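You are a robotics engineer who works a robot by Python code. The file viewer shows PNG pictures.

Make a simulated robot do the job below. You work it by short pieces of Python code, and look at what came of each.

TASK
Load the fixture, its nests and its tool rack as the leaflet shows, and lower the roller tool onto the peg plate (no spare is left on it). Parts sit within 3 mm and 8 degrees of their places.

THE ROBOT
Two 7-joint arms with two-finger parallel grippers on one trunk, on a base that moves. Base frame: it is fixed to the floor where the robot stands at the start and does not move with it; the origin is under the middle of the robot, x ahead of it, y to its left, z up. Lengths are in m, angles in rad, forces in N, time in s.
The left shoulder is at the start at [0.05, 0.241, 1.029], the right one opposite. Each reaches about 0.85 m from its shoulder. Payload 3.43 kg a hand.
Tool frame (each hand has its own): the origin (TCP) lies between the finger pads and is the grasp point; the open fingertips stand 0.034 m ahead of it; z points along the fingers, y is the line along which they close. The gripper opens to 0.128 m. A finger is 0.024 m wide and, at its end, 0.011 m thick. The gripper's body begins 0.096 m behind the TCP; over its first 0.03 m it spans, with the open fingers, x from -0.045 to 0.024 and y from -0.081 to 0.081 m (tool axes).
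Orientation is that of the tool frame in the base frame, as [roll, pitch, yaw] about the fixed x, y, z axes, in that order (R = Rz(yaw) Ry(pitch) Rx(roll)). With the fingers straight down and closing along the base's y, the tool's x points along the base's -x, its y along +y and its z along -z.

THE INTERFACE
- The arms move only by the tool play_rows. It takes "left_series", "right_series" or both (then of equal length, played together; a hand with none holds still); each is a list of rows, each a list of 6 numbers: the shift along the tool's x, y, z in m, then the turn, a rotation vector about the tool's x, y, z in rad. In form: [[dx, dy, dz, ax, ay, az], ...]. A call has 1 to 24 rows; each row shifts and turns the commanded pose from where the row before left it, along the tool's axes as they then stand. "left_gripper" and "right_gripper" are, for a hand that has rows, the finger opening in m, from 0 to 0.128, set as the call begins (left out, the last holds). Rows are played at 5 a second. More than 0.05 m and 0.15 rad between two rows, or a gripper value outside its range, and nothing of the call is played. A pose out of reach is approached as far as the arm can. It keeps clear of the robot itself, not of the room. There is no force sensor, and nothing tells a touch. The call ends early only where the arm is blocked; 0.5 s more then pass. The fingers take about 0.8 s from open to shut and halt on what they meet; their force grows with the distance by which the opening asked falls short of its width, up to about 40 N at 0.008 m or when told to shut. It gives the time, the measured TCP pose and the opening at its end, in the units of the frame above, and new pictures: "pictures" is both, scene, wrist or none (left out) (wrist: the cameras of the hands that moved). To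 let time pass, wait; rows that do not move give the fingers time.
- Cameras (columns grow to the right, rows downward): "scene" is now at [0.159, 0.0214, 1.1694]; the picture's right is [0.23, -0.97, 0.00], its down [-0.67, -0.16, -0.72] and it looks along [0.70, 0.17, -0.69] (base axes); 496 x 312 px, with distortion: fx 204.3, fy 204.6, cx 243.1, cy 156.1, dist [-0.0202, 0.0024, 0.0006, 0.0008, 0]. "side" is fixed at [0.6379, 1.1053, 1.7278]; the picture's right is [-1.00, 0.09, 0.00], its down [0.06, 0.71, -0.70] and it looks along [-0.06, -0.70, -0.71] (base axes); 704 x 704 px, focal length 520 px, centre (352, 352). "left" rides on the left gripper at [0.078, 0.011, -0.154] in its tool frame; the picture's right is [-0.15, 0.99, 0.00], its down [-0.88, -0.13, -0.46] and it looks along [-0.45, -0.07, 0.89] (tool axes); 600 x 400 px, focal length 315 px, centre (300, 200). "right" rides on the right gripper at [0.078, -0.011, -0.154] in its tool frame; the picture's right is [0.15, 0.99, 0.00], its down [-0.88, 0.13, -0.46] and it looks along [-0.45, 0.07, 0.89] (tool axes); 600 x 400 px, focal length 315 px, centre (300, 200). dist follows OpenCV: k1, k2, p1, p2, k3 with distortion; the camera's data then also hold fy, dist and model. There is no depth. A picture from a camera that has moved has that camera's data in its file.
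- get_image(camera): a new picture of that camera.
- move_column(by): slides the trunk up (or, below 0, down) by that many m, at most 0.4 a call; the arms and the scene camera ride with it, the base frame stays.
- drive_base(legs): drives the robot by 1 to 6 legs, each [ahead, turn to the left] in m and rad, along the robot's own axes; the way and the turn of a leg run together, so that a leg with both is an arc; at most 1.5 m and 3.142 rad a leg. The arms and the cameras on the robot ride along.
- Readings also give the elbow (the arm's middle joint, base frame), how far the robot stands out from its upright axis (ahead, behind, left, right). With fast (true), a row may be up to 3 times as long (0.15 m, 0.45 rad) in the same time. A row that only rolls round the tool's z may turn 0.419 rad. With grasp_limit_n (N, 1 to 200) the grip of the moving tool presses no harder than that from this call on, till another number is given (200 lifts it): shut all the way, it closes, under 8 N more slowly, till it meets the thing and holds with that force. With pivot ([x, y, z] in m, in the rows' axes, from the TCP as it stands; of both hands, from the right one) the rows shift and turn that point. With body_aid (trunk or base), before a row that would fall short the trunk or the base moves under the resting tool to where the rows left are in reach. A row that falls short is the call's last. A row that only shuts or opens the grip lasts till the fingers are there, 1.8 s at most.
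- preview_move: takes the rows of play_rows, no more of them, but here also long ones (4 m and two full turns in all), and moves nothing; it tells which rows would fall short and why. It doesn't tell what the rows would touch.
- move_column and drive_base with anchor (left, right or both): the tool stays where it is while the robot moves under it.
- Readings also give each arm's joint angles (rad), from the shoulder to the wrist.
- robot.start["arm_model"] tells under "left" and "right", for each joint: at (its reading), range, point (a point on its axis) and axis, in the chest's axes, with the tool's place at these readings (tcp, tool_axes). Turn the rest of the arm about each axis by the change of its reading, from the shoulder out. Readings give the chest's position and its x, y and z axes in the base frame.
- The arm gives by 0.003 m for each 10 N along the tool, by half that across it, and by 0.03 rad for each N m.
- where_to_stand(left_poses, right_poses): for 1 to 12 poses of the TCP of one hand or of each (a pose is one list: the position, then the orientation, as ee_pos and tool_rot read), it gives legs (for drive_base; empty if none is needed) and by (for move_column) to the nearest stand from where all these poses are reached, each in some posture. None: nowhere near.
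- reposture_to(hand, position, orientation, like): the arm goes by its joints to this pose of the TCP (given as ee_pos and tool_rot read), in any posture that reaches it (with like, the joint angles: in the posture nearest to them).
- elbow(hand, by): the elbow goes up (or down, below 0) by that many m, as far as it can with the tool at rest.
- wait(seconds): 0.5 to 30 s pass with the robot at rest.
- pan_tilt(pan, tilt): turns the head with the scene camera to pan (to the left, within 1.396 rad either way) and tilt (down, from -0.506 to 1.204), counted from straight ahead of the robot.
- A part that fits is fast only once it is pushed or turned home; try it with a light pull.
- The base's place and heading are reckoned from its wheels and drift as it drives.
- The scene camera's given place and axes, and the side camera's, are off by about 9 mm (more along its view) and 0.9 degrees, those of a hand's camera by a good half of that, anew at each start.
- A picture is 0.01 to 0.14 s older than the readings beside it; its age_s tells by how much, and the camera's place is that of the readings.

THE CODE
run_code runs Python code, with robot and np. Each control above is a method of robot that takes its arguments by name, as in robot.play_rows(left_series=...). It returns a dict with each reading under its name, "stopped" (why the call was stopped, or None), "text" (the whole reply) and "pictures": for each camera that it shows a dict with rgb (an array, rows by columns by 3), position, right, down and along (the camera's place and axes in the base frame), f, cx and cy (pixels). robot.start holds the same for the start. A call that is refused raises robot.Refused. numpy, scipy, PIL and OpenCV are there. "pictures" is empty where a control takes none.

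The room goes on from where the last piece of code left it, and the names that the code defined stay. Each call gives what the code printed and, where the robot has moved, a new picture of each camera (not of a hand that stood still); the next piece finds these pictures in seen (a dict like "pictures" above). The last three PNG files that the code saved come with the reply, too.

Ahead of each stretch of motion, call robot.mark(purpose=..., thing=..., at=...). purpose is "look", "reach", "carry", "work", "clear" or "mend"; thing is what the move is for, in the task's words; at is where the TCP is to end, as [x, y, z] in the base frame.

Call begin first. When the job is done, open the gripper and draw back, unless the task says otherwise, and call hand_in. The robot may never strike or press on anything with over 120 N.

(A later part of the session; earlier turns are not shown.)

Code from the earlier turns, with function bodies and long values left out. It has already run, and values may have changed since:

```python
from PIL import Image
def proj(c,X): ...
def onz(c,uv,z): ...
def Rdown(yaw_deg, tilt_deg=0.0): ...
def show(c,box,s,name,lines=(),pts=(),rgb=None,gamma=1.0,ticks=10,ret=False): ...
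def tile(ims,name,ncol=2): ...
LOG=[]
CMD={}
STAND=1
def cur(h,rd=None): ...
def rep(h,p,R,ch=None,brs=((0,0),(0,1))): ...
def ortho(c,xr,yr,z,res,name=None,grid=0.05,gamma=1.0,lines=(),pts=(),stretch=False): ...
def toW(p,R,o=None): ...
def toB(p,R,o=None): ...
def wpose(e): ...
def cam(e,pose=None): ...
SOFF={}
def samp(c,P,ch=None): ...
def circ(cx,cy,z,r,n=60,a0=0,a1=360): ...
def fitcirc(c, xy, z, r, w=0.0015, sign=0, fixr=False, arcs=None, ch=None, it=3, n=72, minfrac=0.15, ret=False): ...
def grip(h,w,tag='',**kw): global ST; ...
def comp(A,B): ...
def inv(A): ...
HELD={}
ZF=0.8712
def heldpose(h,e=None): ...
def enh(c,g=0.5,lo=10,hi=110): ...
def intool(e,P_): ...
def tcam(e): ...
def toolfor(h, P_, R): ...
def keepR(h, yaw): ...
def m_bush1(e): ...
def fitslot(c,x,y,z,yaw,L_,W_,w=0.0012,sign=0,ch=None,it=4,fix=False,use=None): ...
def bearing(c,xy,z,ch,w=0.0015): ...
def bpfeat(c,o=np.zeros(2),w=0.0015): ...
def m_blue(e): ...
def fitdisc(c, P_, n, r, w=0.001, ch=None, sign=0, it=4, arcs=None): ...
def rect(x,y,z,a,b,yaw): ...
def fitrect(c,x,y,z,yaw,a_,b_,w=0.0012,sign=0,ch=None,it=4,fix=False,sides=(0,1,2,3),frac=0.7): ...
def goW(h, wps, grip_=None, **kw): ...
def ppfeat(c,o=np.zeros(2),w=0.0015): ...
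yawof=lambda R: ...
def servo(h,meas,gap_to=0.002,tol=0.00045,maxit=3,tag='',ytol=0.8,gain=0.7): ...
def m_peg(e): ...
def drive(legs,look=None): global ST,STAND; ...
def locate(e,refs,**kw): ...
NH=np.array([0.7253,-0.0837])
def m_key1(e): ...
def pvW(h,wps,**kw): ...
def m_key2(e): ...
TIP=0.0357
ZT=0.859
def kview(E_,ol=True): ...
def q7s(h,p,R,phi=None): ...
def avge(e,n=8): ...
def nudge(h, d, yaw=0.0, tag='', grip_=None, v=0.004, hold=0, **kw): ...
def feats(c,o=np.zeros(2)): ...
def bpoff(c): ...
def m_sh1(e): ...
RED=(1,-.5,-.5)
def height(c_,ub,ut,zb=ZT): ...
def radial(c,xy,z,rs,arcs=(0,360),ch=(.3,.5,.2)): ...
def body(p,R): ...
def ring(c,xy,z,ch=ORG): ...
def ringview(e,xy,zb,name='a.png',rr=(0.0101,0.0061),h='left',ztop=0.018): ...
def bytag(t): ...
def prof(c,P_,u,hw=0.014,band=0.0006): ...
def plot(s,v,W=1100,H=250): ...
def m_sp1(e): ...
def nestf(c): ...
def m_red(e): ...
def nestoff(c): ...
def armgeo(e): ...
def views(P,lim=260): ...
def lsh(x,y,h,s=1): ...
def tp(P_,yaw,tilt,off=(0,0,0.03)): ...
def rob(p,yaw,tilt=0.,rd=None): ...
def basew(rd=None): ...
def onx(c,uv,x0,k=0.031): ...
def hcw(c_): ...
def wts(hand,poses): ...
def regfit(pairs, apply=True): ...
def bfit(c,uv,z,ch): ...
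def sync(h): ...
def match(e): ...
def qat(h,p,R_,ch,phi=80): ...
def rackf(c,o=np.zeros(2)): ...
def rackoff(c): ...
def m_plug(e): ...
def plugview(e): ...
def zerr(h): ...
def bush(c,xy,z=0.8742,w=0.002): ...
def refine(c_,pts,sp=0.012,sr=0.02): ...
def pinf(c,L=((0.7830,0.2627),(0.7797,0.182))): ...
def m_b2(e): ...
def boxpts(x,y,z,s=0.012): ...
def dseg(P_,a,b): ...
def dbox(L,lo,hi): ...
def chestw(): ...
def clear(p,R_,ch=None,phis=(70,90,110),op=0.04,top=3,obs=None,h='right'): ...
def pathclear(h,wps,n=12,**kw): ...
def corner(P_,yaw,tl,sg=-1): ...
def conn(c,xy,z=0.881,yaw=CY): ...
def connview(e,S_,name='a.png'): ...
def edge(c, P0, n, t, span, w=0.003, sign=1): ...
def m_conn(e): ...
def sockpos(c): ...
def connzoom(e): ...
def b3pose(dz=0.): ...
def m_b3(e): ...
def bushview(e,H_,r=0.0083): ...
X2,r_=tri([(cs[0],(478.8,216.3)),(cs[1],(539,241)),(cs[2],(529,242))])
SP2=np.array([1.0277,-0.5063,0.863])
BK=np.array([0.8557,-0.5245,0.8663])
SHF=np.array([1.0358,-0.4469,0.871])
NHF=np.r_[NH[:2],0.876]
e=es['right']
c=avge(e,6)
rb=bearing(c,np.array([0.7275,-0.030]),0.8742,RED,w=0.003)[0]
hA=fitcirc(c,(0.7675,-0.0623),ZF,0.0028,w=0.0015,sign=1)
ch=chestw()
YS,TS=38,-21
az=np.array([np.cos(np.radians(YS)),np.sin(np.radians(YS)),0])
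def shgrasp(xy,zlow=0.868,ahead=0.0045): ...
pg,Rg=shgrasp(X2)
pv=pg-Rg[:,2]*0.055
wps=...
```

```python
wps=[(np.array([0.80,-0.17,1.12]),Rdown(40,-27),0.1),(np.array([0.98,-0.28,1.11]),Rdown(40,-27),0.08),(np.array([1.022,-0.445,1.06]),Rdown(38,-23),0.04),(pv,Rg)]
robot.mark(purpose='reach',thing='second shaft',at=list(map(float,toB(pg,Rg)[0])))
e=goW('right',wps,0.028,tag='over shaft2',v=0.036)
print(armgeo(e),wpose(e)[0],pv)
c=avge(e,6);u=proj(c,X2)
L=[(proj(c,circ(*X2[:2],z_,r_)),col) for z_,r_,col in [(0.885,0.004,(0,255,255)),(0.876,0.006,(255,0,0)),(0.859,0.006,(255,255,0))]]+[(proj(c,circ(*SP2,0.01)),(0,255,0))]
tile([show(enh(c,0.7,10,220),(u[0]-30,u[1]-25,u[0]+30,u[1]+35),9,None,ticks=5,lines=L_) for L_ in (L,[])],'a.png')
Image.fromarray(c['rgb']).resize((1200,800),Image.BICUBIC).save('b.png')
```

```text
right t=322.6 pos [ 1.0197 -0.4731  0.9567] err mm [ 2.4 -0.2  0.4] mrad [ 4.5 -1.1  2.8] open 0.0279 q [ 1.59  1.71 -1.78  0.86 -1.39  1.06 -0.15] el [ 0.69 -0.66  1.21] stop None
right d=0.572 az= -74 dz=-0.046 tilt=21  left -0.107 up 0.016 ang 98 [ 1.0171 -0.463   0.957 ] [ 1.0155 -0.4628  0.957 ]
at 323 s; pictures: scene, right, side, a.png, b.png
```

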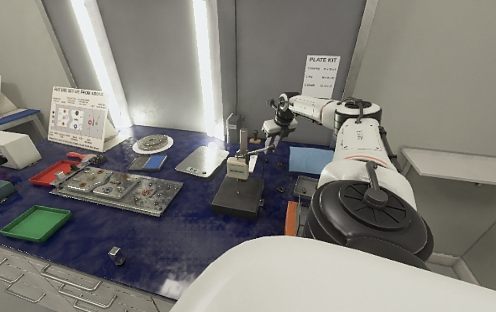

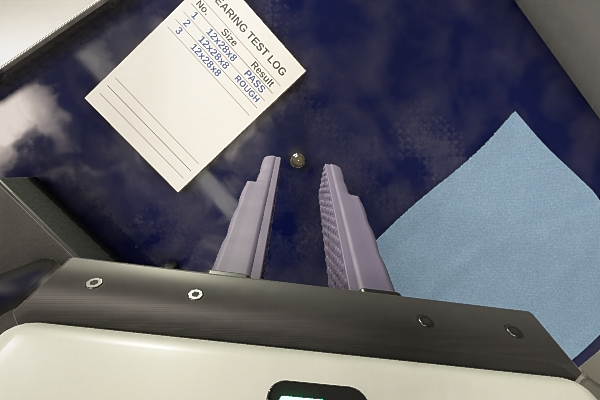

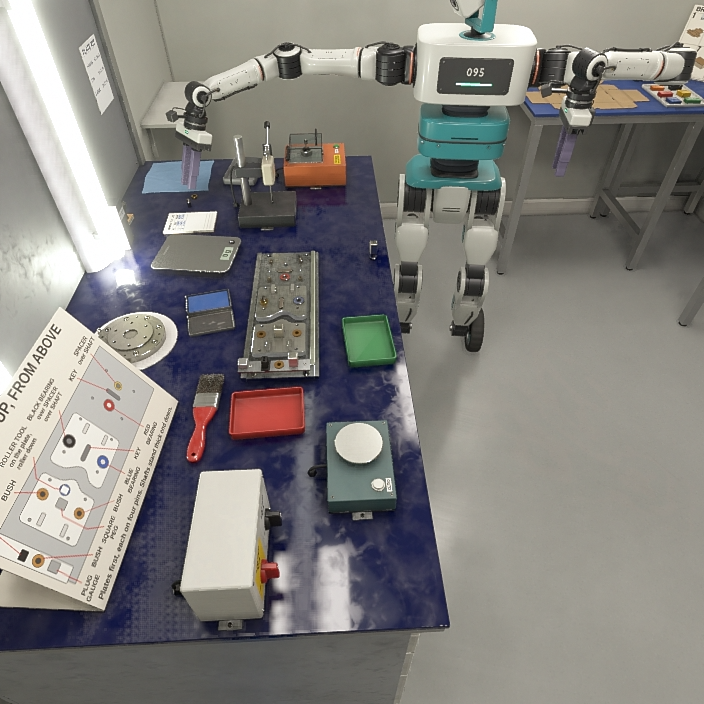

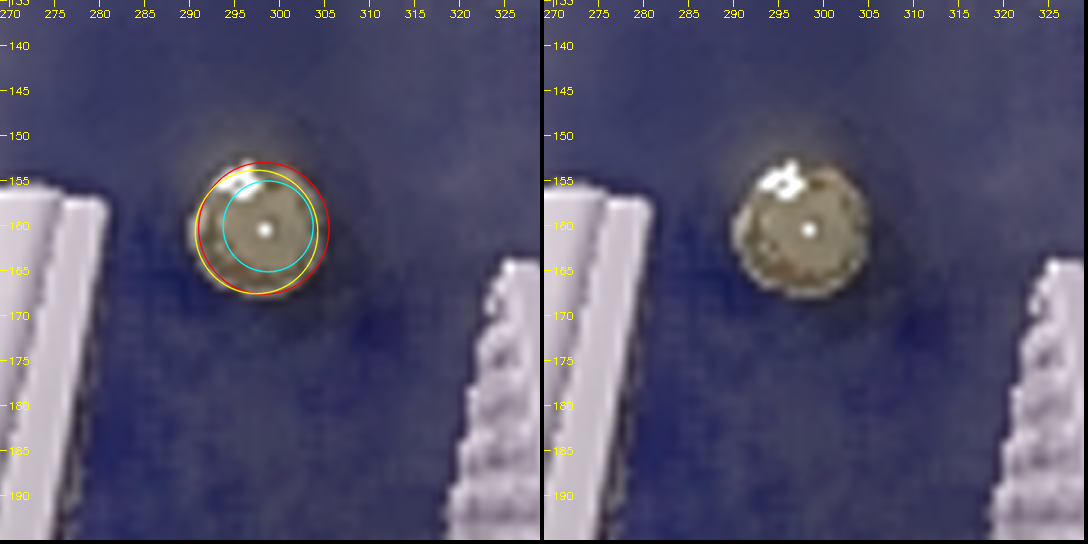

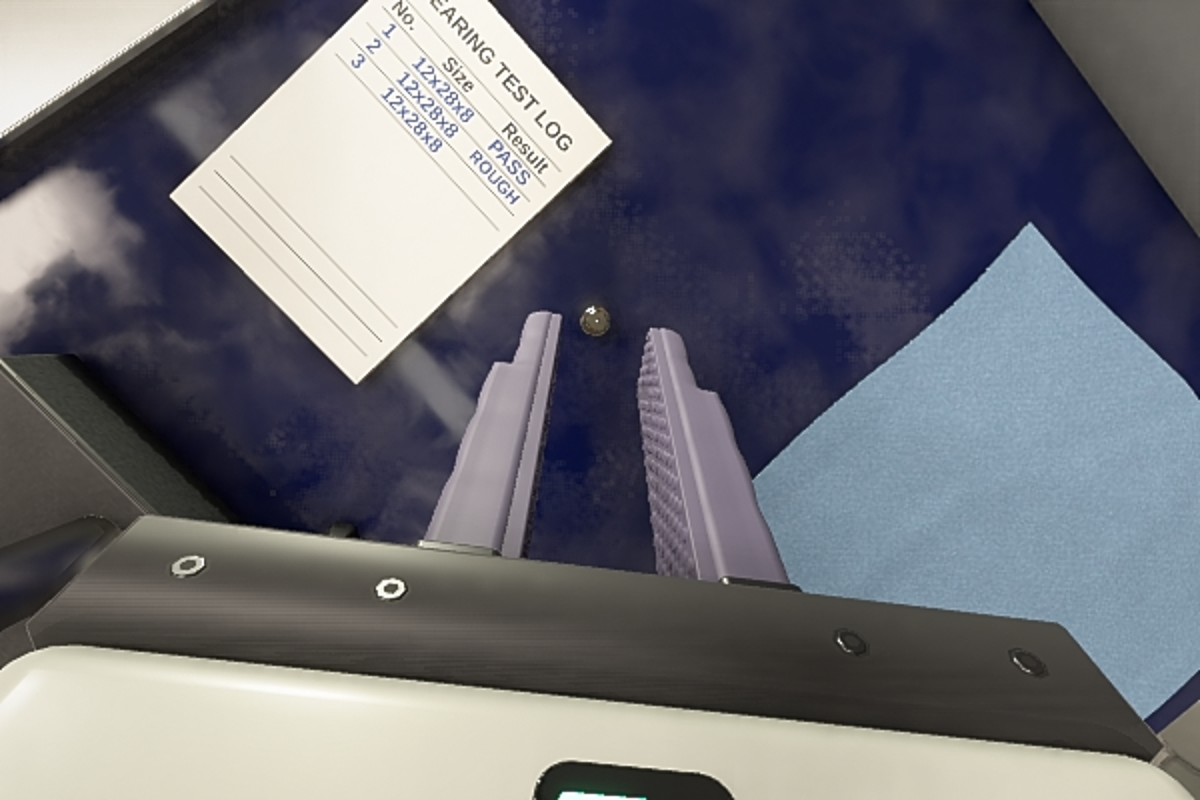

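```python
f=fitcirc(c,X2[:2],0.874,0.006,w=0.0012,ch=(1,0.3,-1.3),sign=-1);print(f)
SH2=f[:2].copy()
pg,Rg=shgrasp(SH2)
err=wpose(e)[0]-toW(*CMD['right'],SOFF[STAND])[0];print(err)
e=goW('right',[(pg-err*[0.7,0.7,0],Rg)],None,tag='at shaft2',v=0.02,hold=1)
def lowz(e):
    p,R=wpose(e);return min((p+R@[sx*0.012,0,TIP])[2] for sx in (1,-1))
c=avge(e,6);f=fitcirc(c,SH2,0.874,0.006,w=0.0012,ch=(1,0.3,-1.3),sign=-1);print(f,wpose(e)[0]-pg,lowz(e),intool(e,np.r_[f[:2],0.872]))
u=proj(c,X2)
L=[(proj(c,circ(*f[:2],z_,r_)),col) for z_,r_,col in [(0.885,0.004,(0,255,255)),(0.876,0.006,(255,0,0)),(0.859,0.006,(255,255,0))]]
tile([show(enh(c,0.7,10,220),(u[0]-30,u[1]-25,u[0]+30,u[1]+35),9,None,ticks=5,lines=L_) for L_ in (L,[])],'a.png')
```

```text
[ 1.0354 -0.4464  0.0063  0.0001]
[ 0.0017 -0.0003 -0.    ]
right t=324.3 pos [ 1.0303 -0.4599  0.9074] err mm [-0.4  0.   2.2] mrad [ 4.2 -1.3  4. ] open 0.0279 q [ 1.46  1.56 -1.99  0.65 -1.03  0.9  -0.29] el [ 0.7  -0.62  1.21] stop None
[ 1.0355 -0.4474  0.0059  0.0002] [-0.0019 -0.0001  0.0018] 0.8697792019170411 [-0.0062  0.0021  0.0356]
at 324 s; pictures: scene, right, side, a.png
```

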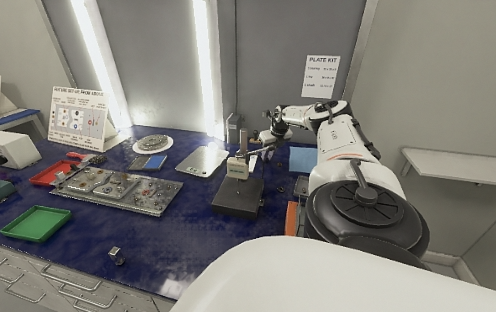

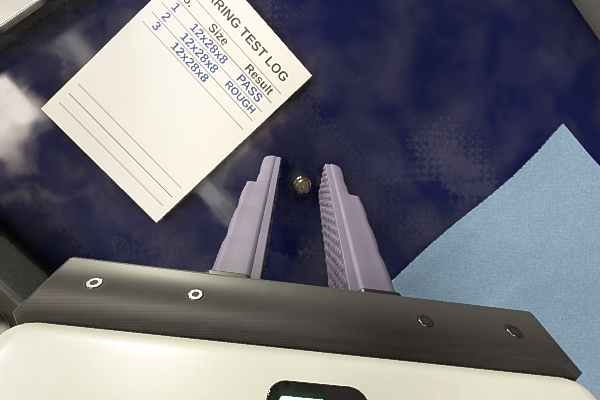

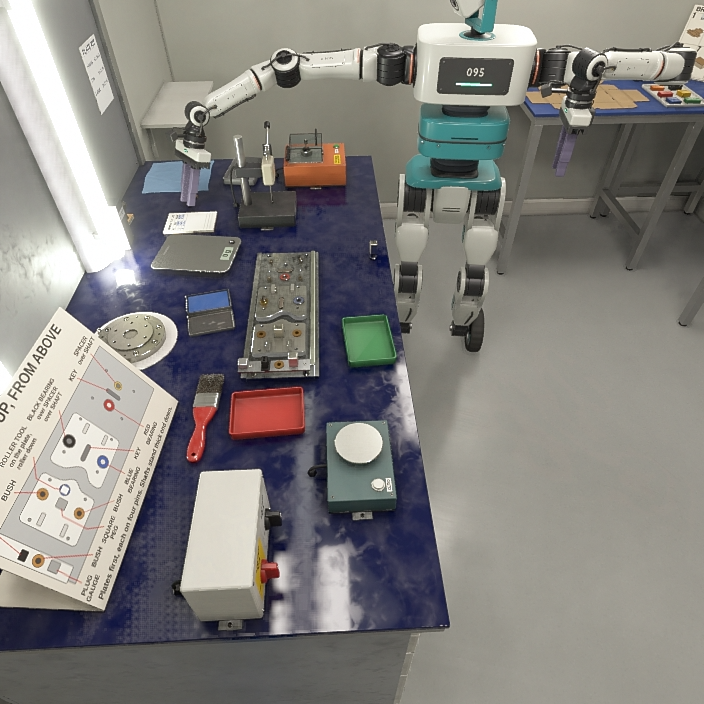

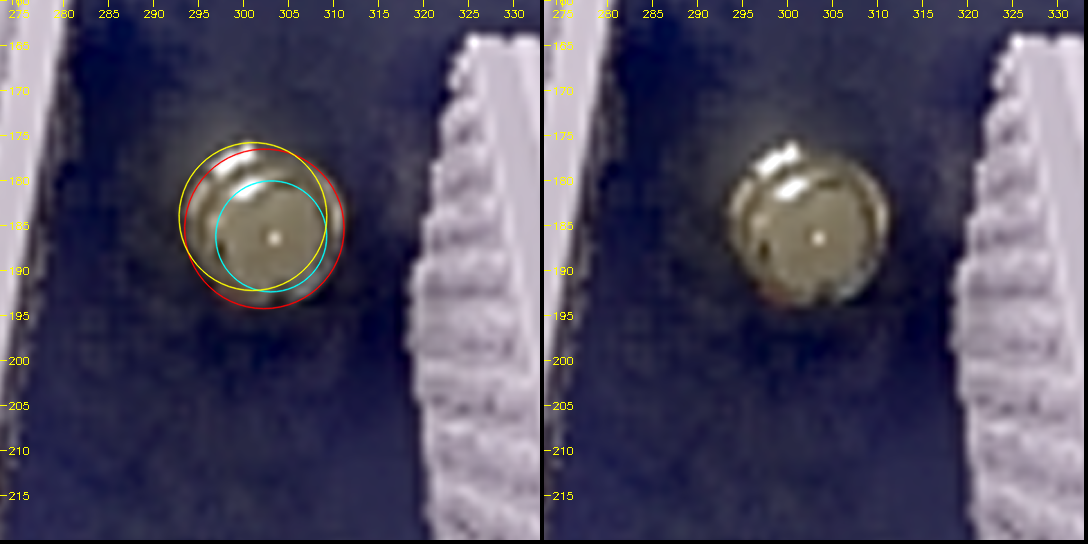

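```python
R=wpose(e)[1];d=R[:,1]*0.0019+az*0.0008;d[2]=-0.0019
e=nudge('right',d,tag='shaft2 adj',grip_=0.019,hold=1,v=0.003)
c=avge(e,4);f=fitcirc(c,f[:2],0.874,0.006,w=0.001,ch=(1,0.3,-1.3),sign=-1);it=intool(e,np.r_[f[:2],0.872]);print(f,lowz(e),it)
if abs(it[1])<0.0013 and lowz(e)<0.8692:
    e=grip('right',0.0,'shaft2 gripped')
    c=avge(e,6);f=fitcirc(c,f[:2],0.874,0.006,w=0.001,ch=(1,0.3,-1.3),sign=-1);print(f,lowz(e),intool(e,np.r_[f[:2],0.872]))
u=proj(c,X2)
L=[(proj(c,circ(*f[:2],z_,r_)),col) for z_,r_,col in [(0.885,0.004,(0,255,255)),(0.876,0.006,(255,0,0)),(0.859,0.006,(255,255,0))]]
tile([show(enh(c,0.7,10,220),(u[0]-30,u[1]-25,u[0]+30,u[1]+35),9,None,ticks=5,lines=L_) for L_ in (L,[])],'a.png')
```

```text
right t=325.5 pos [ 1.0335 -0.4615  0.9051] err mm [ 0.7 -0.7  1.6] mrad [ 4.2 -1.7  4.4] open 0.0187 q [ 1.44  1.54 -2.    0.62 -0.97  0.9  -0.32] el [ 0.7  -0.61  1.21] stop None
[ 1.0363 -0.447   0.0061  0.0002] 0.8668766327615736 [-0.0057 -0.0007  0.0326]
right t=326.5 pos [ 1.0334 -0.4616  0.9052] err mm [ 0.4 -0.6  1.5] mrad [ 3.5 -1.5  5.6] open 0.0104 q [ 1.44  1.54 -2.    0.62 -0.97  0.9  -0.32] el [ 0.7  -0.61  1.21] stop None
[ 1.0368 -0.4481  0.0058  0.0002] 0.8668247880412777 [-0.0059  0.0006  0.0325]
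at 327 s; pictures: scene, right, side, a.png
```

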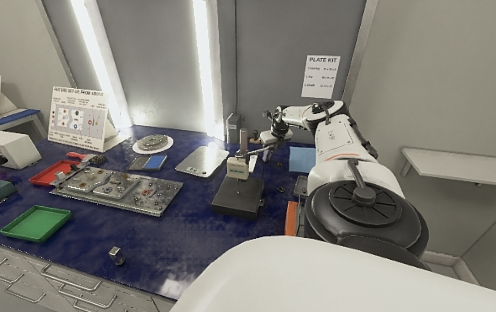

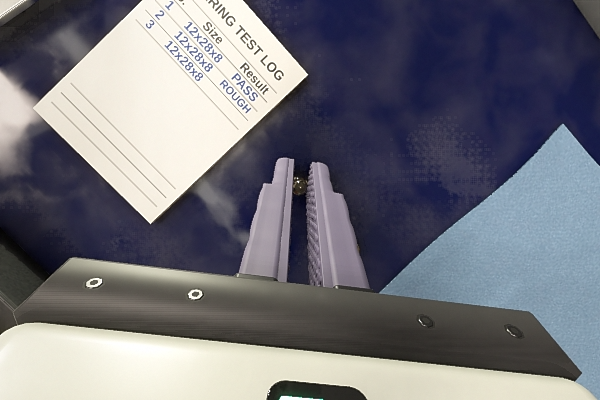

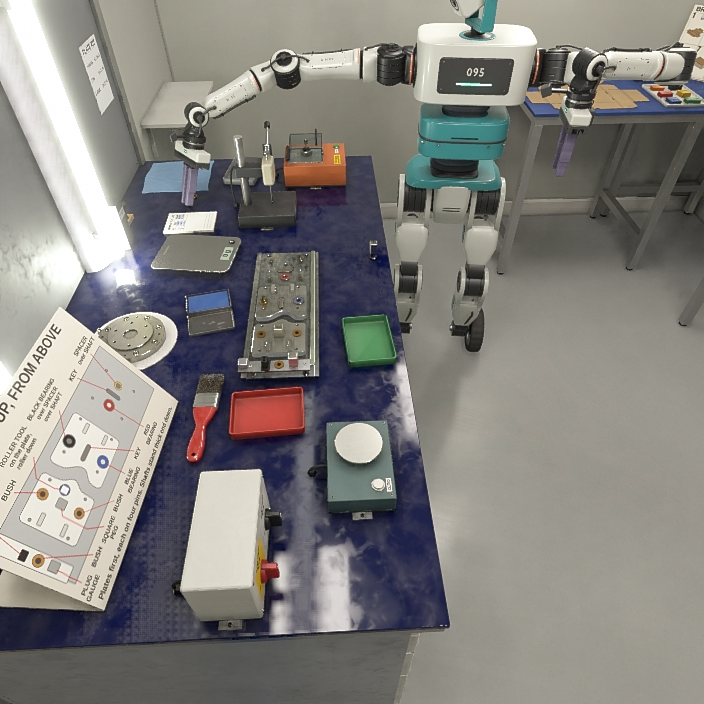

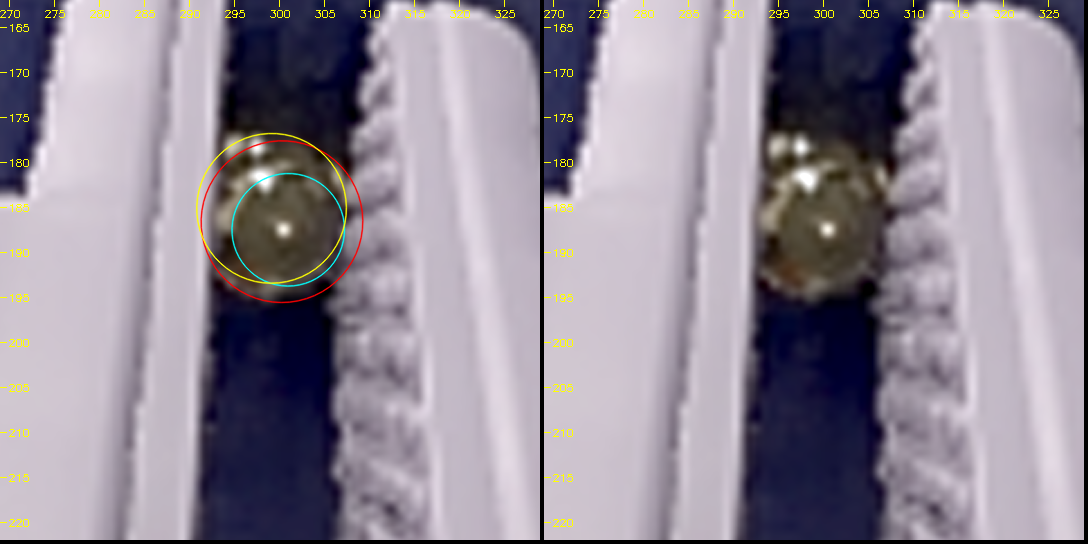

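```python
def dot(c,uv,r=2):
    g=np.asarray(c['rgb'],float).mean(2);i,j=int(uv[1]),int(uv[0]);P_=g[i-r:i+r+1,j-r:j+r+1];w=np.maximum(P_-np.median(P_)-0.25*(P_.max()-np.median(P_)),0)
    yy,xx=np.mgrid[i-r:i+r+1,j-r:j+r+1];return np.array([(w*xx).sum(),(w*yy).sum()])/w.sum()+0.5
uvd=dot(c,(300.4,187.4));T_=onz(c,uvd,0.885);print(uvd,T_,intool(e,T_))
A=wpose(e);HELD['right']=comp(inv(A),(np.r_[T_[:2],ZT],np.eye(3)));print(HELD['right'][0]);UVD=uvd
Rn=keepR('right',40);pn,_=toolfor('right',np.r_[NH,ZF+0.022],Rn)
p0,R0=toW(*CMD['right'],SOFF[STAND])
wps=[(p0+[0,0,0.05],R0,0.03),(np.array([1.02,-0.445,1.055]),R0,0.04),(np.array([0.975,-0.28,1.09]),Rn,0.08),(np.array([0.76,-0.11,1.02]),Rn,0.05),(pn+[0,0,0.03],Rn,0.015),(pn,Rn)]
pathclear('right',wps,n=16,op=0.012,phis=(70,90,110));print(pvW('right',wps))
```

```text
[300.5 187.5] [ 1.0365 -0.4479  0.885 ] [-0.0012  0.0003  0.0204]
[-0.0106  0.0003  0.0446]
   [ 1.031 -0.451  0.916] d=0.591 pad/fing 28 lever/fore 46 guard/elbow 55
   [ 1.031 -0.451  0.942] d=0.588 pad/fing 49 lever/fore 56 guard/elbow 66
   [ 1.028 -0.449  0.98 ] d=0.583 garm/body 71 column/body 73 lever/fore 74
   [ 1.024 -0.447  1.018] d=0.579 column/body 69 garm/body 90 lever/fore 93
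   [ 1.007 -0.399  1.065] d=0.574 column/body 50 lever/fore 103 garm/body 118
   [ 0.998 -0.363  1.072] d=0.575 column/body 49 lever/elbow 93 garm/fing 115
   [ 0.986 -0.327  1.079] d=0.576 column/body 62 lever/elbow 83 garm/fing 114
   [ 0.969 -0.293  1.081] d=0.573 column/body 69 lever/elbow 76 garm/fing 119
   [ 0.919 -0.236  1.072] d=0.554 lever/elbow 61 column/body 62 guard/elbow 117
   [ 0.89  -0.213  1.062] d=0.541 column/body 52 lever/elbow 52 guard/elbow 108
   [ 0.862 -0.19   1.053] d=0.530 lever/elbow 45 column/body 60 guard/elbow 102
   [ 0.833 -0.167  1.044] d=0.523 lever/elbow 40 column/body 80 guard/elbow 99
   [ 0.775 -0.122  1.024] d=0.515 lever/elbow 42 ghead/elbow 90 guard/elbow 100
   [ 0.748 -0.104  1.004] d=0.513 lever/elbow 46 ghead/elbow 82 guard/elbow 99
   [ 0.726 -0.091  0.975] d=0.512 lever/elbow 48 ghead/elbow 73 guard/elbow 94
   [ 0.72  -0.088  0.939] d=0.515 lever/elbow 47 ghead/elbow 64 guard/elbow 82
every row is in reach
at 327 s; pictures: scene, side
```

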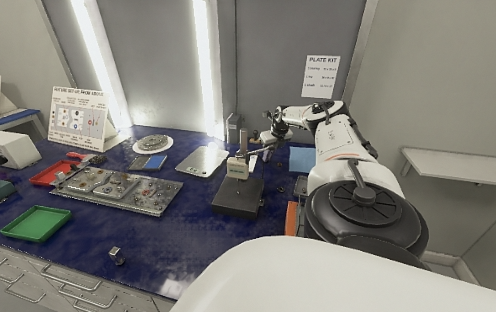

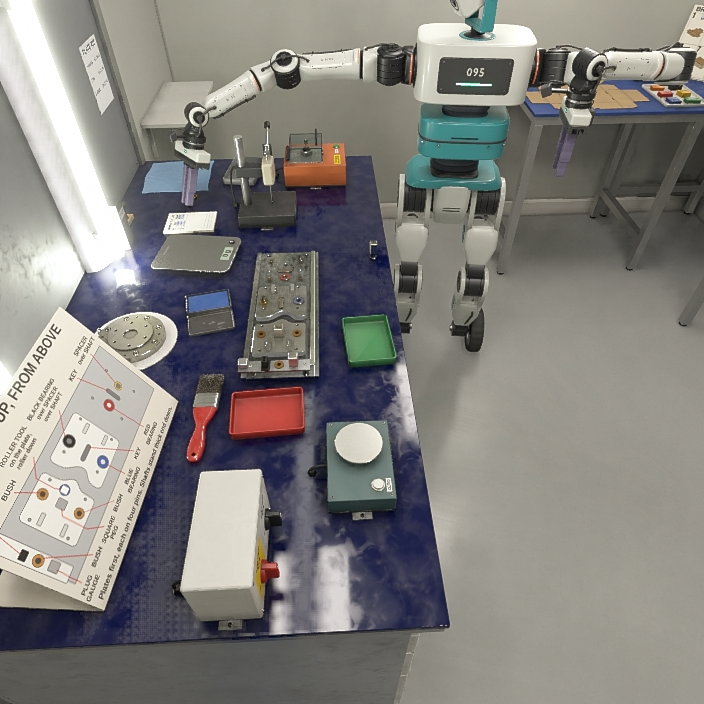

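```python
pn,_=toolfor('right',np.r_[NH,ZF+0.032]-az*0.024,Rn)
wps=[(p0+[0,0,0.05],R0,0.03),(np.array([1.02,-0.445,1.055]),R0,0.04),(np.array([0.975,-0.28,1.09]),Rn,0.08),(np.array([0.75,-0.12,1.02]),Rn,0.05),(pn,Rn)]
robot.mark(purpose='carry',thing='second shaft to its nest',at=list(map(float,toB(*toolfor('right',np.r_[NH,ZF-0.006],Rn))[0])))
e=goW('right',wps,None,tag='shaft2 over nest',v=0.036,hold=1)
c=avge(e,8);PP=heldpose('right');print(dot(c,UVD))
ortho(c,(0.66,0.80),(-0.15,0.0),ZF,0.00015,'a.png',grid=0.01,lines=[(circ(*NH,ZF,0.0063),(0,255,0)),(circ(0.7693,-0.0585,ZF,0.0028),(0,255,0))],gamma=2)
```

```text
right t=331.4 pos [ 0.7031 -0.1117  0.9523] err mm [-0.2  0.2  4.2] mrad [6.  5.8 0.9] open 0.0105 q [ 1.56  1.07 -1.71  1.41 -1.88  1.24  1.13] el [ 0.67 -0.47  1.22] stop None
held at [ 0.7056 -0.0982  0.9071] [0.36 0.3  1.82]
[300.6245 187.0875]
at 331 s; pictures: scene, right, side, a.png
```

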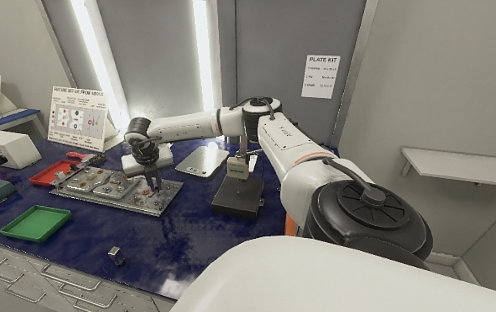

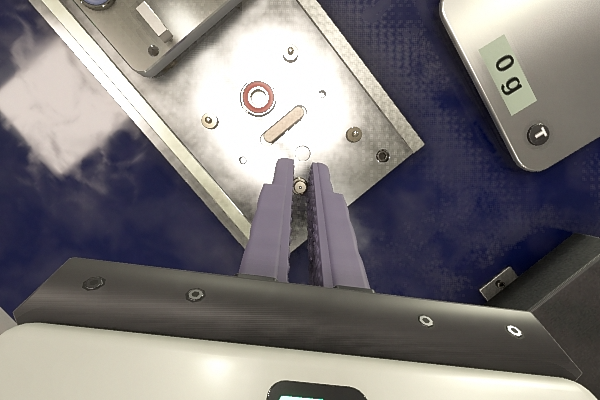

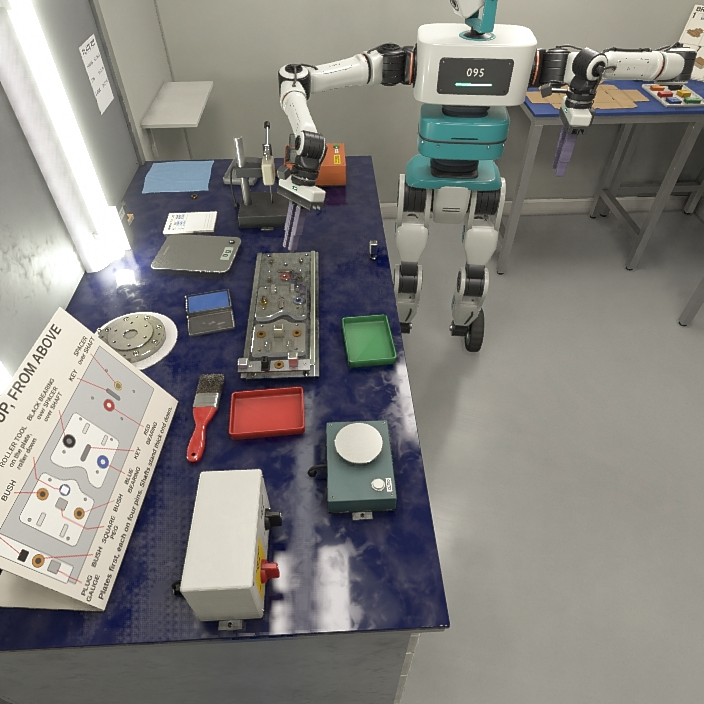

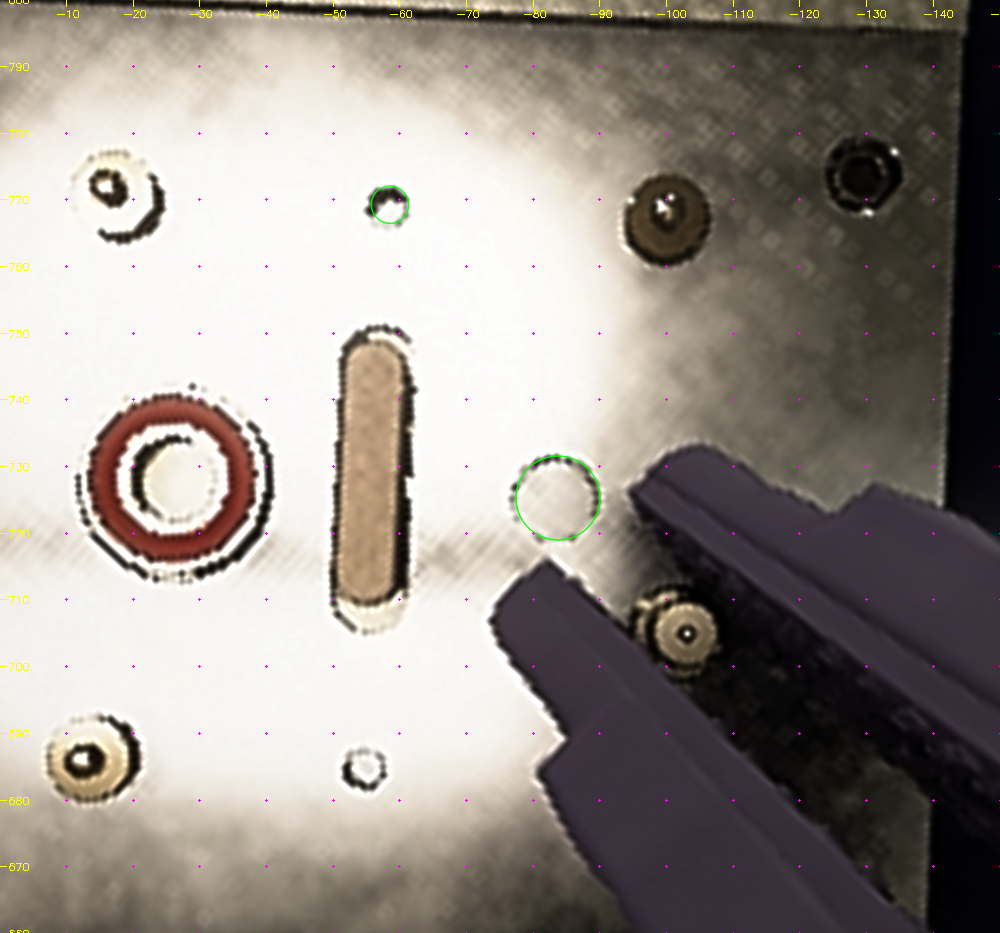

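```python
def darkring(c,xy,z,r,rad=0.0015):
    a=np.linspace(0,2*np.pi,90,endpoint=False)
    def sc(q):
        v=[samp(c,np.c_[q[0]+(q[2]+d)*np.cos(a),q[1]+(q[2]+d)*np.sin(a),np.full(90,z)],(.3,.5,.2)) for d in (-0.0008,0,0.0008)]
        return -np.sqrt(np.maximum((v[0]+v[2])/2-v[1],0)).mean()
    G=[(sc((xy[0]+dx,xy[1]+dy,r+dr)),xy[0]+dx,xy[1]+dy,r+dr) for dx in np.arange(-rad,rad,1e-4) for dy in np.arange(-rad,rad,1e-4) for dr in (-2e-4,0,2e-4,4e-4)]
    return np.array(min(G)[1:])
hh=darkring(c,NH,ZF,0.0063,0.001);print(hh)
def nref(c):
    rb=bearing(c,np.array([0.7281,-0.027]),0.8742,RED,w=0.002)[0][:2]
    d=rb-[0.7281,-0.027]
    k=fitslot(c,*(np.array([0.729,-0.0565])+d),ZF+0.003,-2.4,0.040,0.0094,w=0.0008,ch=(1,0,-1),sign=-1,fix=True)[:2]
    pb=fitcirc(c,np.array([0.7667,-0.100])+d,ZF+0.004,0.0066,w=0.0012,sign=1)[:2]
    return np.array([rb,k,pb])
NREF=nref(c);print(NREF);NHH=hh[:2].copy()
def m_sh2(e):
    c=avge(e,4);PP=comp(wpose(e),HELD['right']);o=nref(c)-NREF;print('    ref',np.round(o*1000,2).tolist())
    return NHH+np.median(o,0)-PP[0][:2],PP[0][2]-ZF
err=wpose(e)[0]-toW(*CMD['right'],SOFF[STAND])[0];print(err)
Rc=toW(*CMD['right'],SOFF[STAND])[1];Rm=wpose(e)[1]
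Rwant=keepR('right',40);Rcmd=Rwant@Rm.T@Rc
p1,_=toolfor('right',np.r_[NHH,ZF+0.004],Rwant)
e=goW('right',[(p1-err+[0,0,0.012],Rcmd,0.01),(p1-err*[1,1,0.8],Rcmd)],None,tag='shaft2 low',v=0.012,hold=1)
PP=heldpose('right');print(m_sh2(e));c=cam(e)
ortho(c,(0.66,0.80),(-0.15,0.0),ZF,0.00015,'a.png',grid=0.01,lines=[(circ(*NHH,ZF,0.0063),(0,255,0)),(circ(0.7693,-0.0585,ZF,0.0028),(0,255,0))],gamma=1.5)
```

```text
[ 0.7251 -0.0832  0.0061]
[[ 0.7279 -0.0265]
 [ 0.729  -0.0555]
 [ 0.7661 -0.0998]]
[-0.0006 -0.      0.0039]
right t=332.9 pos [ 0.7232 -0.0979  0.9201] err mm [ 0.1 -1.1  3. ] mrad [5.3 0.9 3.9] open 0.0105 q [ 1.49  1.   -1.72  1.26 -1.88  1.16  1.07] el [ 0.66 -0.45  1.2 ] stop None
held at [ 0.7253 -0.0846  0.8746] [-0.07 -0.23  1.85]
    ref [[0.41, -0.82], [0.42, -0.58], [0.36, -0.62]]
(array([0.0002, 0.0008]), np.float64(0.0033881923393619395))
at 333 s; pictures: scene, right, side, a.png
```

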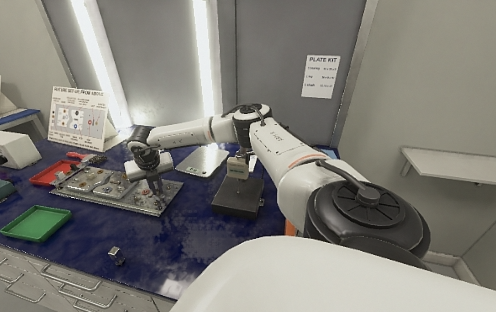

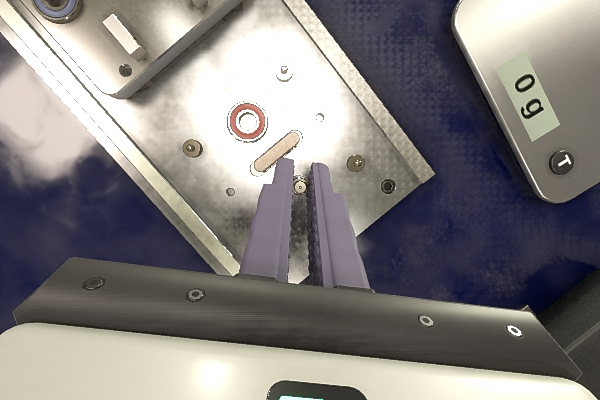

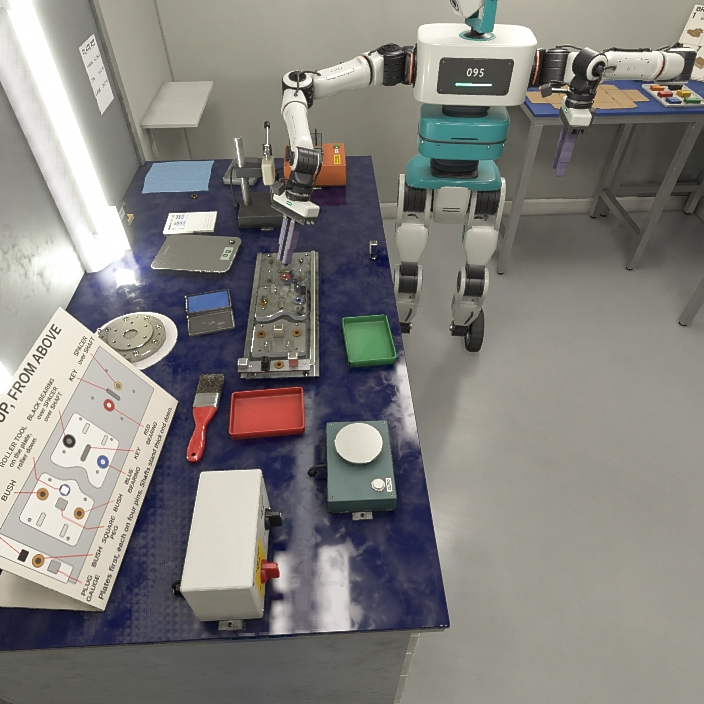

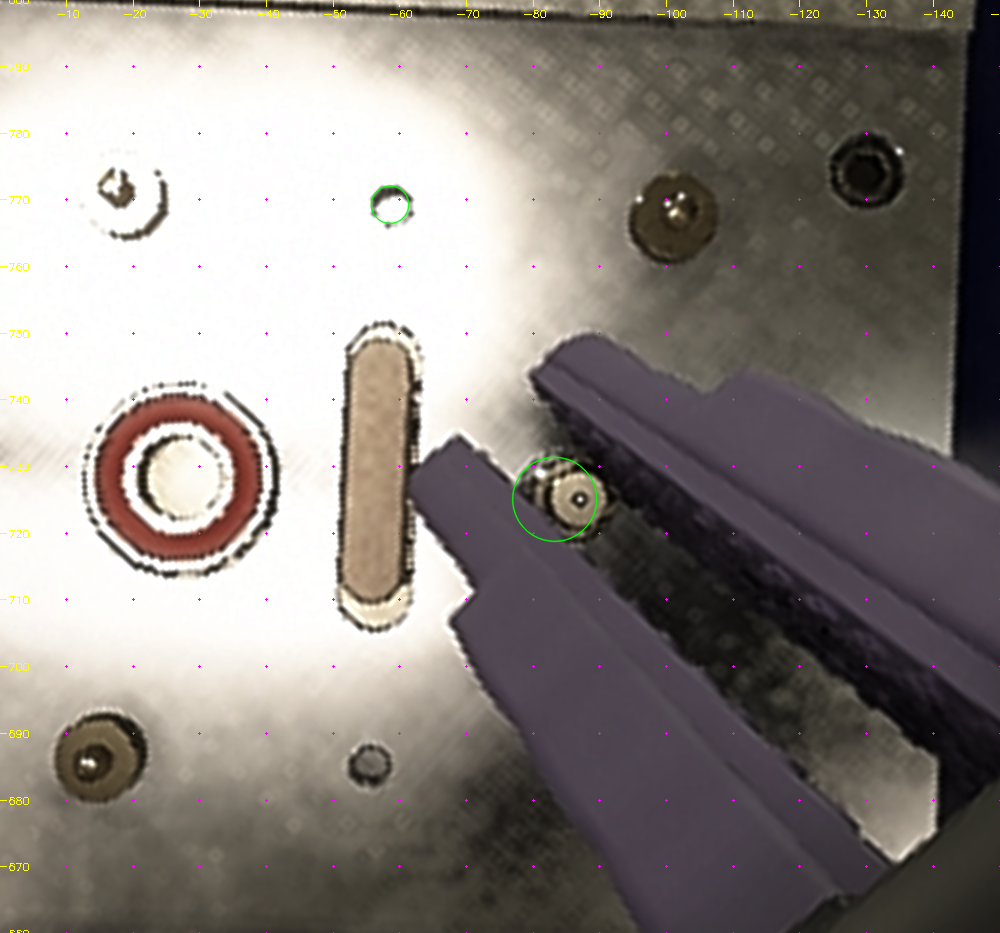

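```python
ok,d,gap=servo('right',m_sh2,gap_to=0.0015,tol=0.00035,maxit=2,tag='shaft2',gain=0.7)
print(ok,d,gap,zerr('right'))
if ok:
    z0=zerr('right')
    e=nudge('right',[d[0]*0.6,d[1]*0.6,-(gap+0.0035)],tag='shaft2 in',v=0.002,hold=1)
    print(m_sh2(e),zerr('right')-z0,lowz(e)-ZF,dot(cam(e),UVD))
```

```text
ref [[0.41, -0.82], [0.48, -0.61], [0.36, -0.62]]
  off mm [0.24 0.79] gap 3.4 yaw 0.00
right t=333.6 pos [ 0.7206 -0.0957  0.9175] err mm [-2.2  0.   2.1] mrad [3.5 0.  4.3] open 0.0105 q [ 1.48  1.   -1.72  1.26 -1.88  1.15  1.07] el [ 0.66 -0.45  1.2 ] stop None
    ref [[0.09, -0.87], [-0.05, -0.49], [-0.11, -0.53]]
  off mm [ 1.14 -0.28] gap 0.7 yaw 0.00
right t=334.1 pos [ 0.7215 -0.0972  0.9179] err mm [-2.  -1.   2.3] mrad [3.9 0.4 4.6] open 0.0105 q [ 1.48  1.   -1.72  1.26 -1.88  1.15  1.07] el [ 0.66 -0.45  1.2 ] stop None
    ref [[0.14, -0.8], [0.45, -0.48], [0.03, -0.4]]
  off mm [0.2  0.39] gap 0.5 yaw 0.00
False [0.0002 0.0004] 0.0005351291933578528 0.0022762698613579824
at 334 s; pictures: scene, side
```

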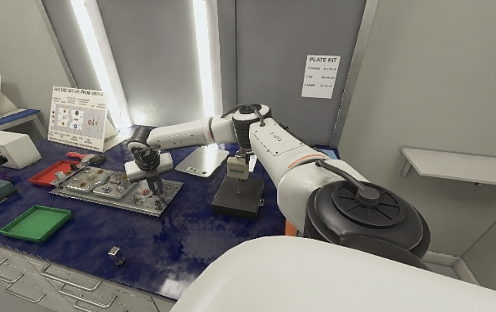

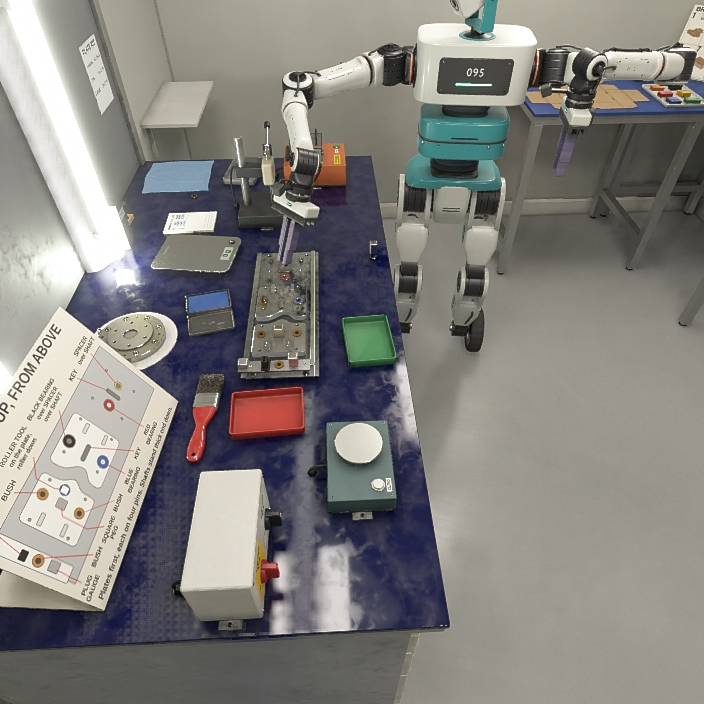

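```python
z0=zerr('right')
e=nudge('right',[0.0002,0.0003,-0.0035],tag='shaft2 in',v=0.0015,hold=1)
print(m_sh2(e),zerr('right')-z0,lowz(e)-ZF,dot(cam(e),UVD))
```

```text
right t=335.7 pos [ 0.7212 -0.0975  0.9132] err mm [-1.9 -1.3  1.6] mrad [3.5 0.3 3.7] open 0.0105 q [ 1.48  1.   -1.72  1.25 -1.88  1.14  1.06] el [ 0.66 -0.44  1.2 ] stop None
    ref [[-0.11, -0.79], [-0.23, -0.51], [-0.28, -0.58]]
(array([-0.0004,  0.0001]), np.float64(-0.0033247407993526323)) -0.0012000000000000899 0.00448428147794433 [300.7376 186.6584]
at 336 s; pictures: scene, right, side
```

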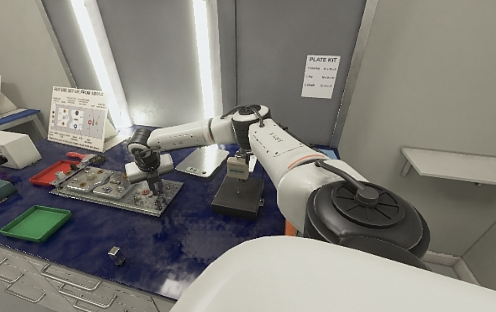

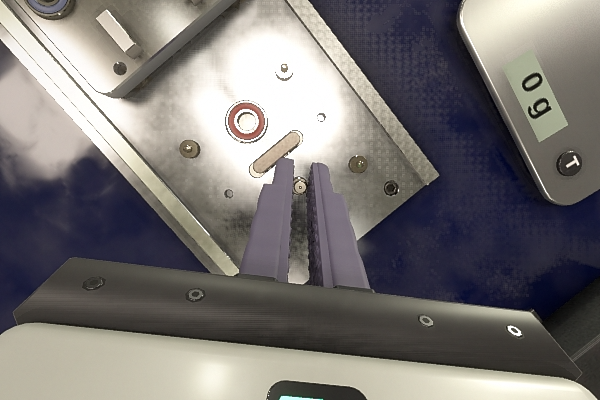

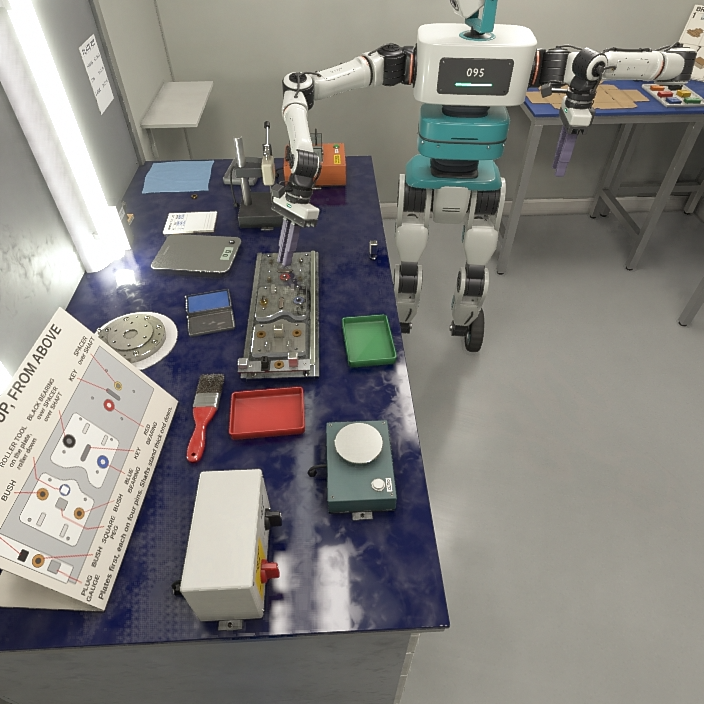

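```python
z0=zerr('right')
e=nudge('right',[-0.0002,0,-0.003],tag='shaft2 in 2',v=0.002,hold=0)
m=m_sh2(e);print(m,zerr('right')-z0,lowz(e)-ZF,dot(cam(e),UVD))
if m[1]<-0.005:
    robot.mark(purpose='clear',thing='second shaft',at=[float(x) for x in cur('right')[0]+[0,0,0.06]])
    e=grip('right',0.024,'shaft2 released');c=avge(e,6)
    u=proj(c,np.r_[NHH,0.885]);o=np.median(nref(c)-NREF,0);xy=NHH+o
    L=[(proj(c,circ(*xy,z_,r_)),col) for z_,r_,col in [(ZF-0.0075+0.026,0.004,(0,255,255)),(ZF-0.0075+0.017,0.006,(255,0,0)),(ZF,0.0063,(255,255,0))]]
    tile([show(enh(c,0.9,10,250),(u[0]-25,u[1]-25,u[0]+25,u[1]+25),10,None,ticks=5,lines=L_) for L_ in (L,[])],'a.png')
```

```text
right t=336.5 pos [ 0.7242 -0.0979  0.9105] err mm [-0.4 -1.5  1.8] mrad [3.2 0.3 4.3] open 0.0105 q [ 1.47  0.99 -1.72  1.25 -1.88  1.14  1.07] el [ 0.66 -0.44  1.2 ] stop None
    ref [[0.4, -0.87], [0.82, -0.52], [0.29, -0.48]]
(array([-0.0005,  0.0003]), np.float64(-0.005848259877503814)) 0.00029999999999996696 0.0019623494852224477 [300.578  187.3439]
right t=337.3 pos [ 0.7241 -0.0979  0.9104] err mm [-0.4 -1.5  1.8] mrad [3.2 0.3 4.3] open 0.0247 q [ 1.47  0.99 -1.72  1.25 -1.88  1.14  1.07] el [ 0.66 -0.44  1.2 ] stop None
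at 337 s; pictures: scene, right, side, a.png
```

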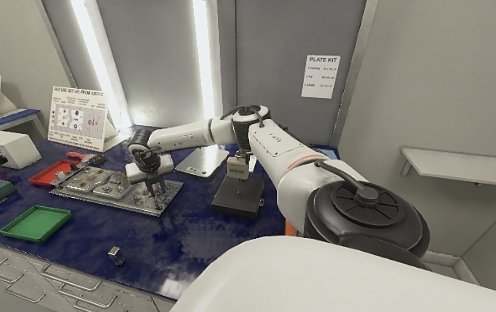

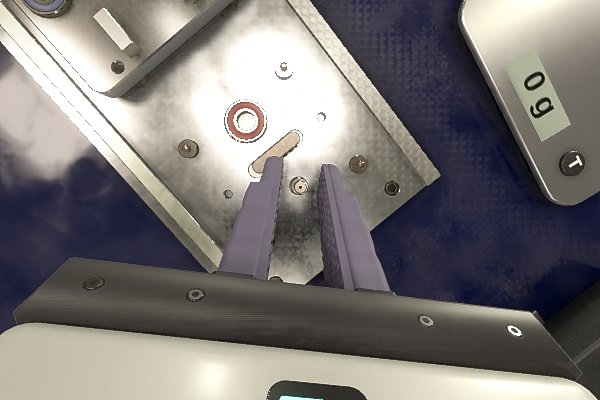

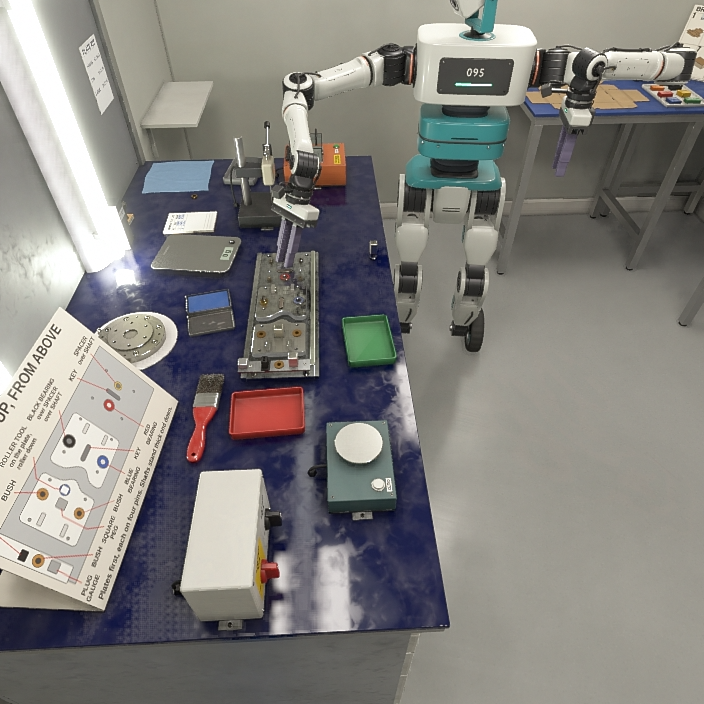

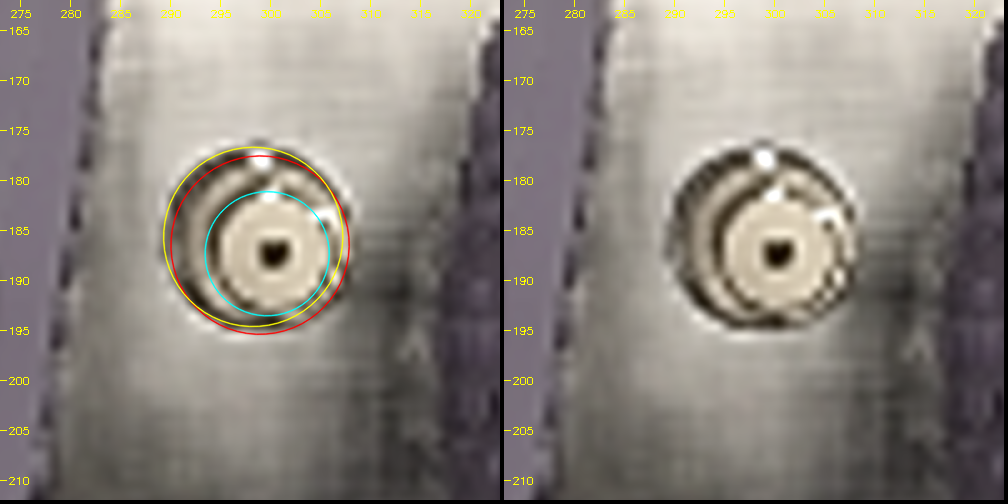

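```python
vs=views(SP2);print(vs[:8]);vb=views(BK);print(vb[:8])
c1=cam(bytag('over shaft2'))
ims=[ortho(c1,(0.98,1.10),(-0.58,-0.44),ZT,0.0003,None,grid=0.02,lines=[(circ(*SP2,0.01),(0,255,0))])]
for v in vs[:1]: ims.append(ortho(cam([x for x in LOG if x['id']==v[1]][0]),(0.98,1.10),(-0.58,-0.44),ZT,0.0003,None,grid=0.02,lines=[(circ(*SP2,0.01),(0,255,0))]))
tile(ims,'a.png')
ims=[]
for v in vb[:2]: ims.append(ortho(cam([x for x in LOG if x['id']==v[1]][0]),(0.72,1.0),(-0.66,-0.40),0.87,0.0005,None,grid=0.02,lines=[(circ(*BK,0.014),(0,255,0))],gamma=0.7))
if ims: tile(ims,'b.png')
for yaw,tl in [(12,-15),(12,-14),(15,-16),(20,-17)]:
    p,R=corner(np.r_[SP2[:2],0.8597],yaw,tl);print(yaw,tl,clear(p,R,op=0.028,top=4))
```

```text
[(0.235, 182, 'shaft2 adj', 'right', [345.0, 252.0]), (0.235, 183, 'shaft2 gripped', 'right', [345.0, 252.0]), (0.238, 181, 'at shaft2', 'right', [349.0, 249.0]), (0.282, 180, 'over shaft2', 'right', [337.0, 216.0]), (0.316, 156, 'at connector', 'right', [570.0, 223.0]), (0.316, 157, 'connector gripped', 'right', [570.0, 223.0]), (0.318, 155, 'at connector', 'right', [580.0, 221.0]), (0.373, 154, 'over connector', 'right', [522.0, 209.0])]
[(0.54, 130, 'stand4', 'right', [540.0, 238.0]), (0.602, 179, 'stand7', 'right', [566.0, 246.0])]
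12 -15 d=0.597 lever/fore 48 guard/elbow 53 tray/fing 58 pad/fing 71
12 -14 d=0.602 lever/fore 44 guard/elbow 57 tray/fing 58 pad/fing 71
15 -16 d=0.593 guard/elbow 50 lever/fore 53 tray/fing 59 pad/fing 70
20 -17 d=0.590 guard/elbow 47 lever/fore 59 tray/fing 60 pad/fing 69
at 337 s; pictures: a.png, b.png
```

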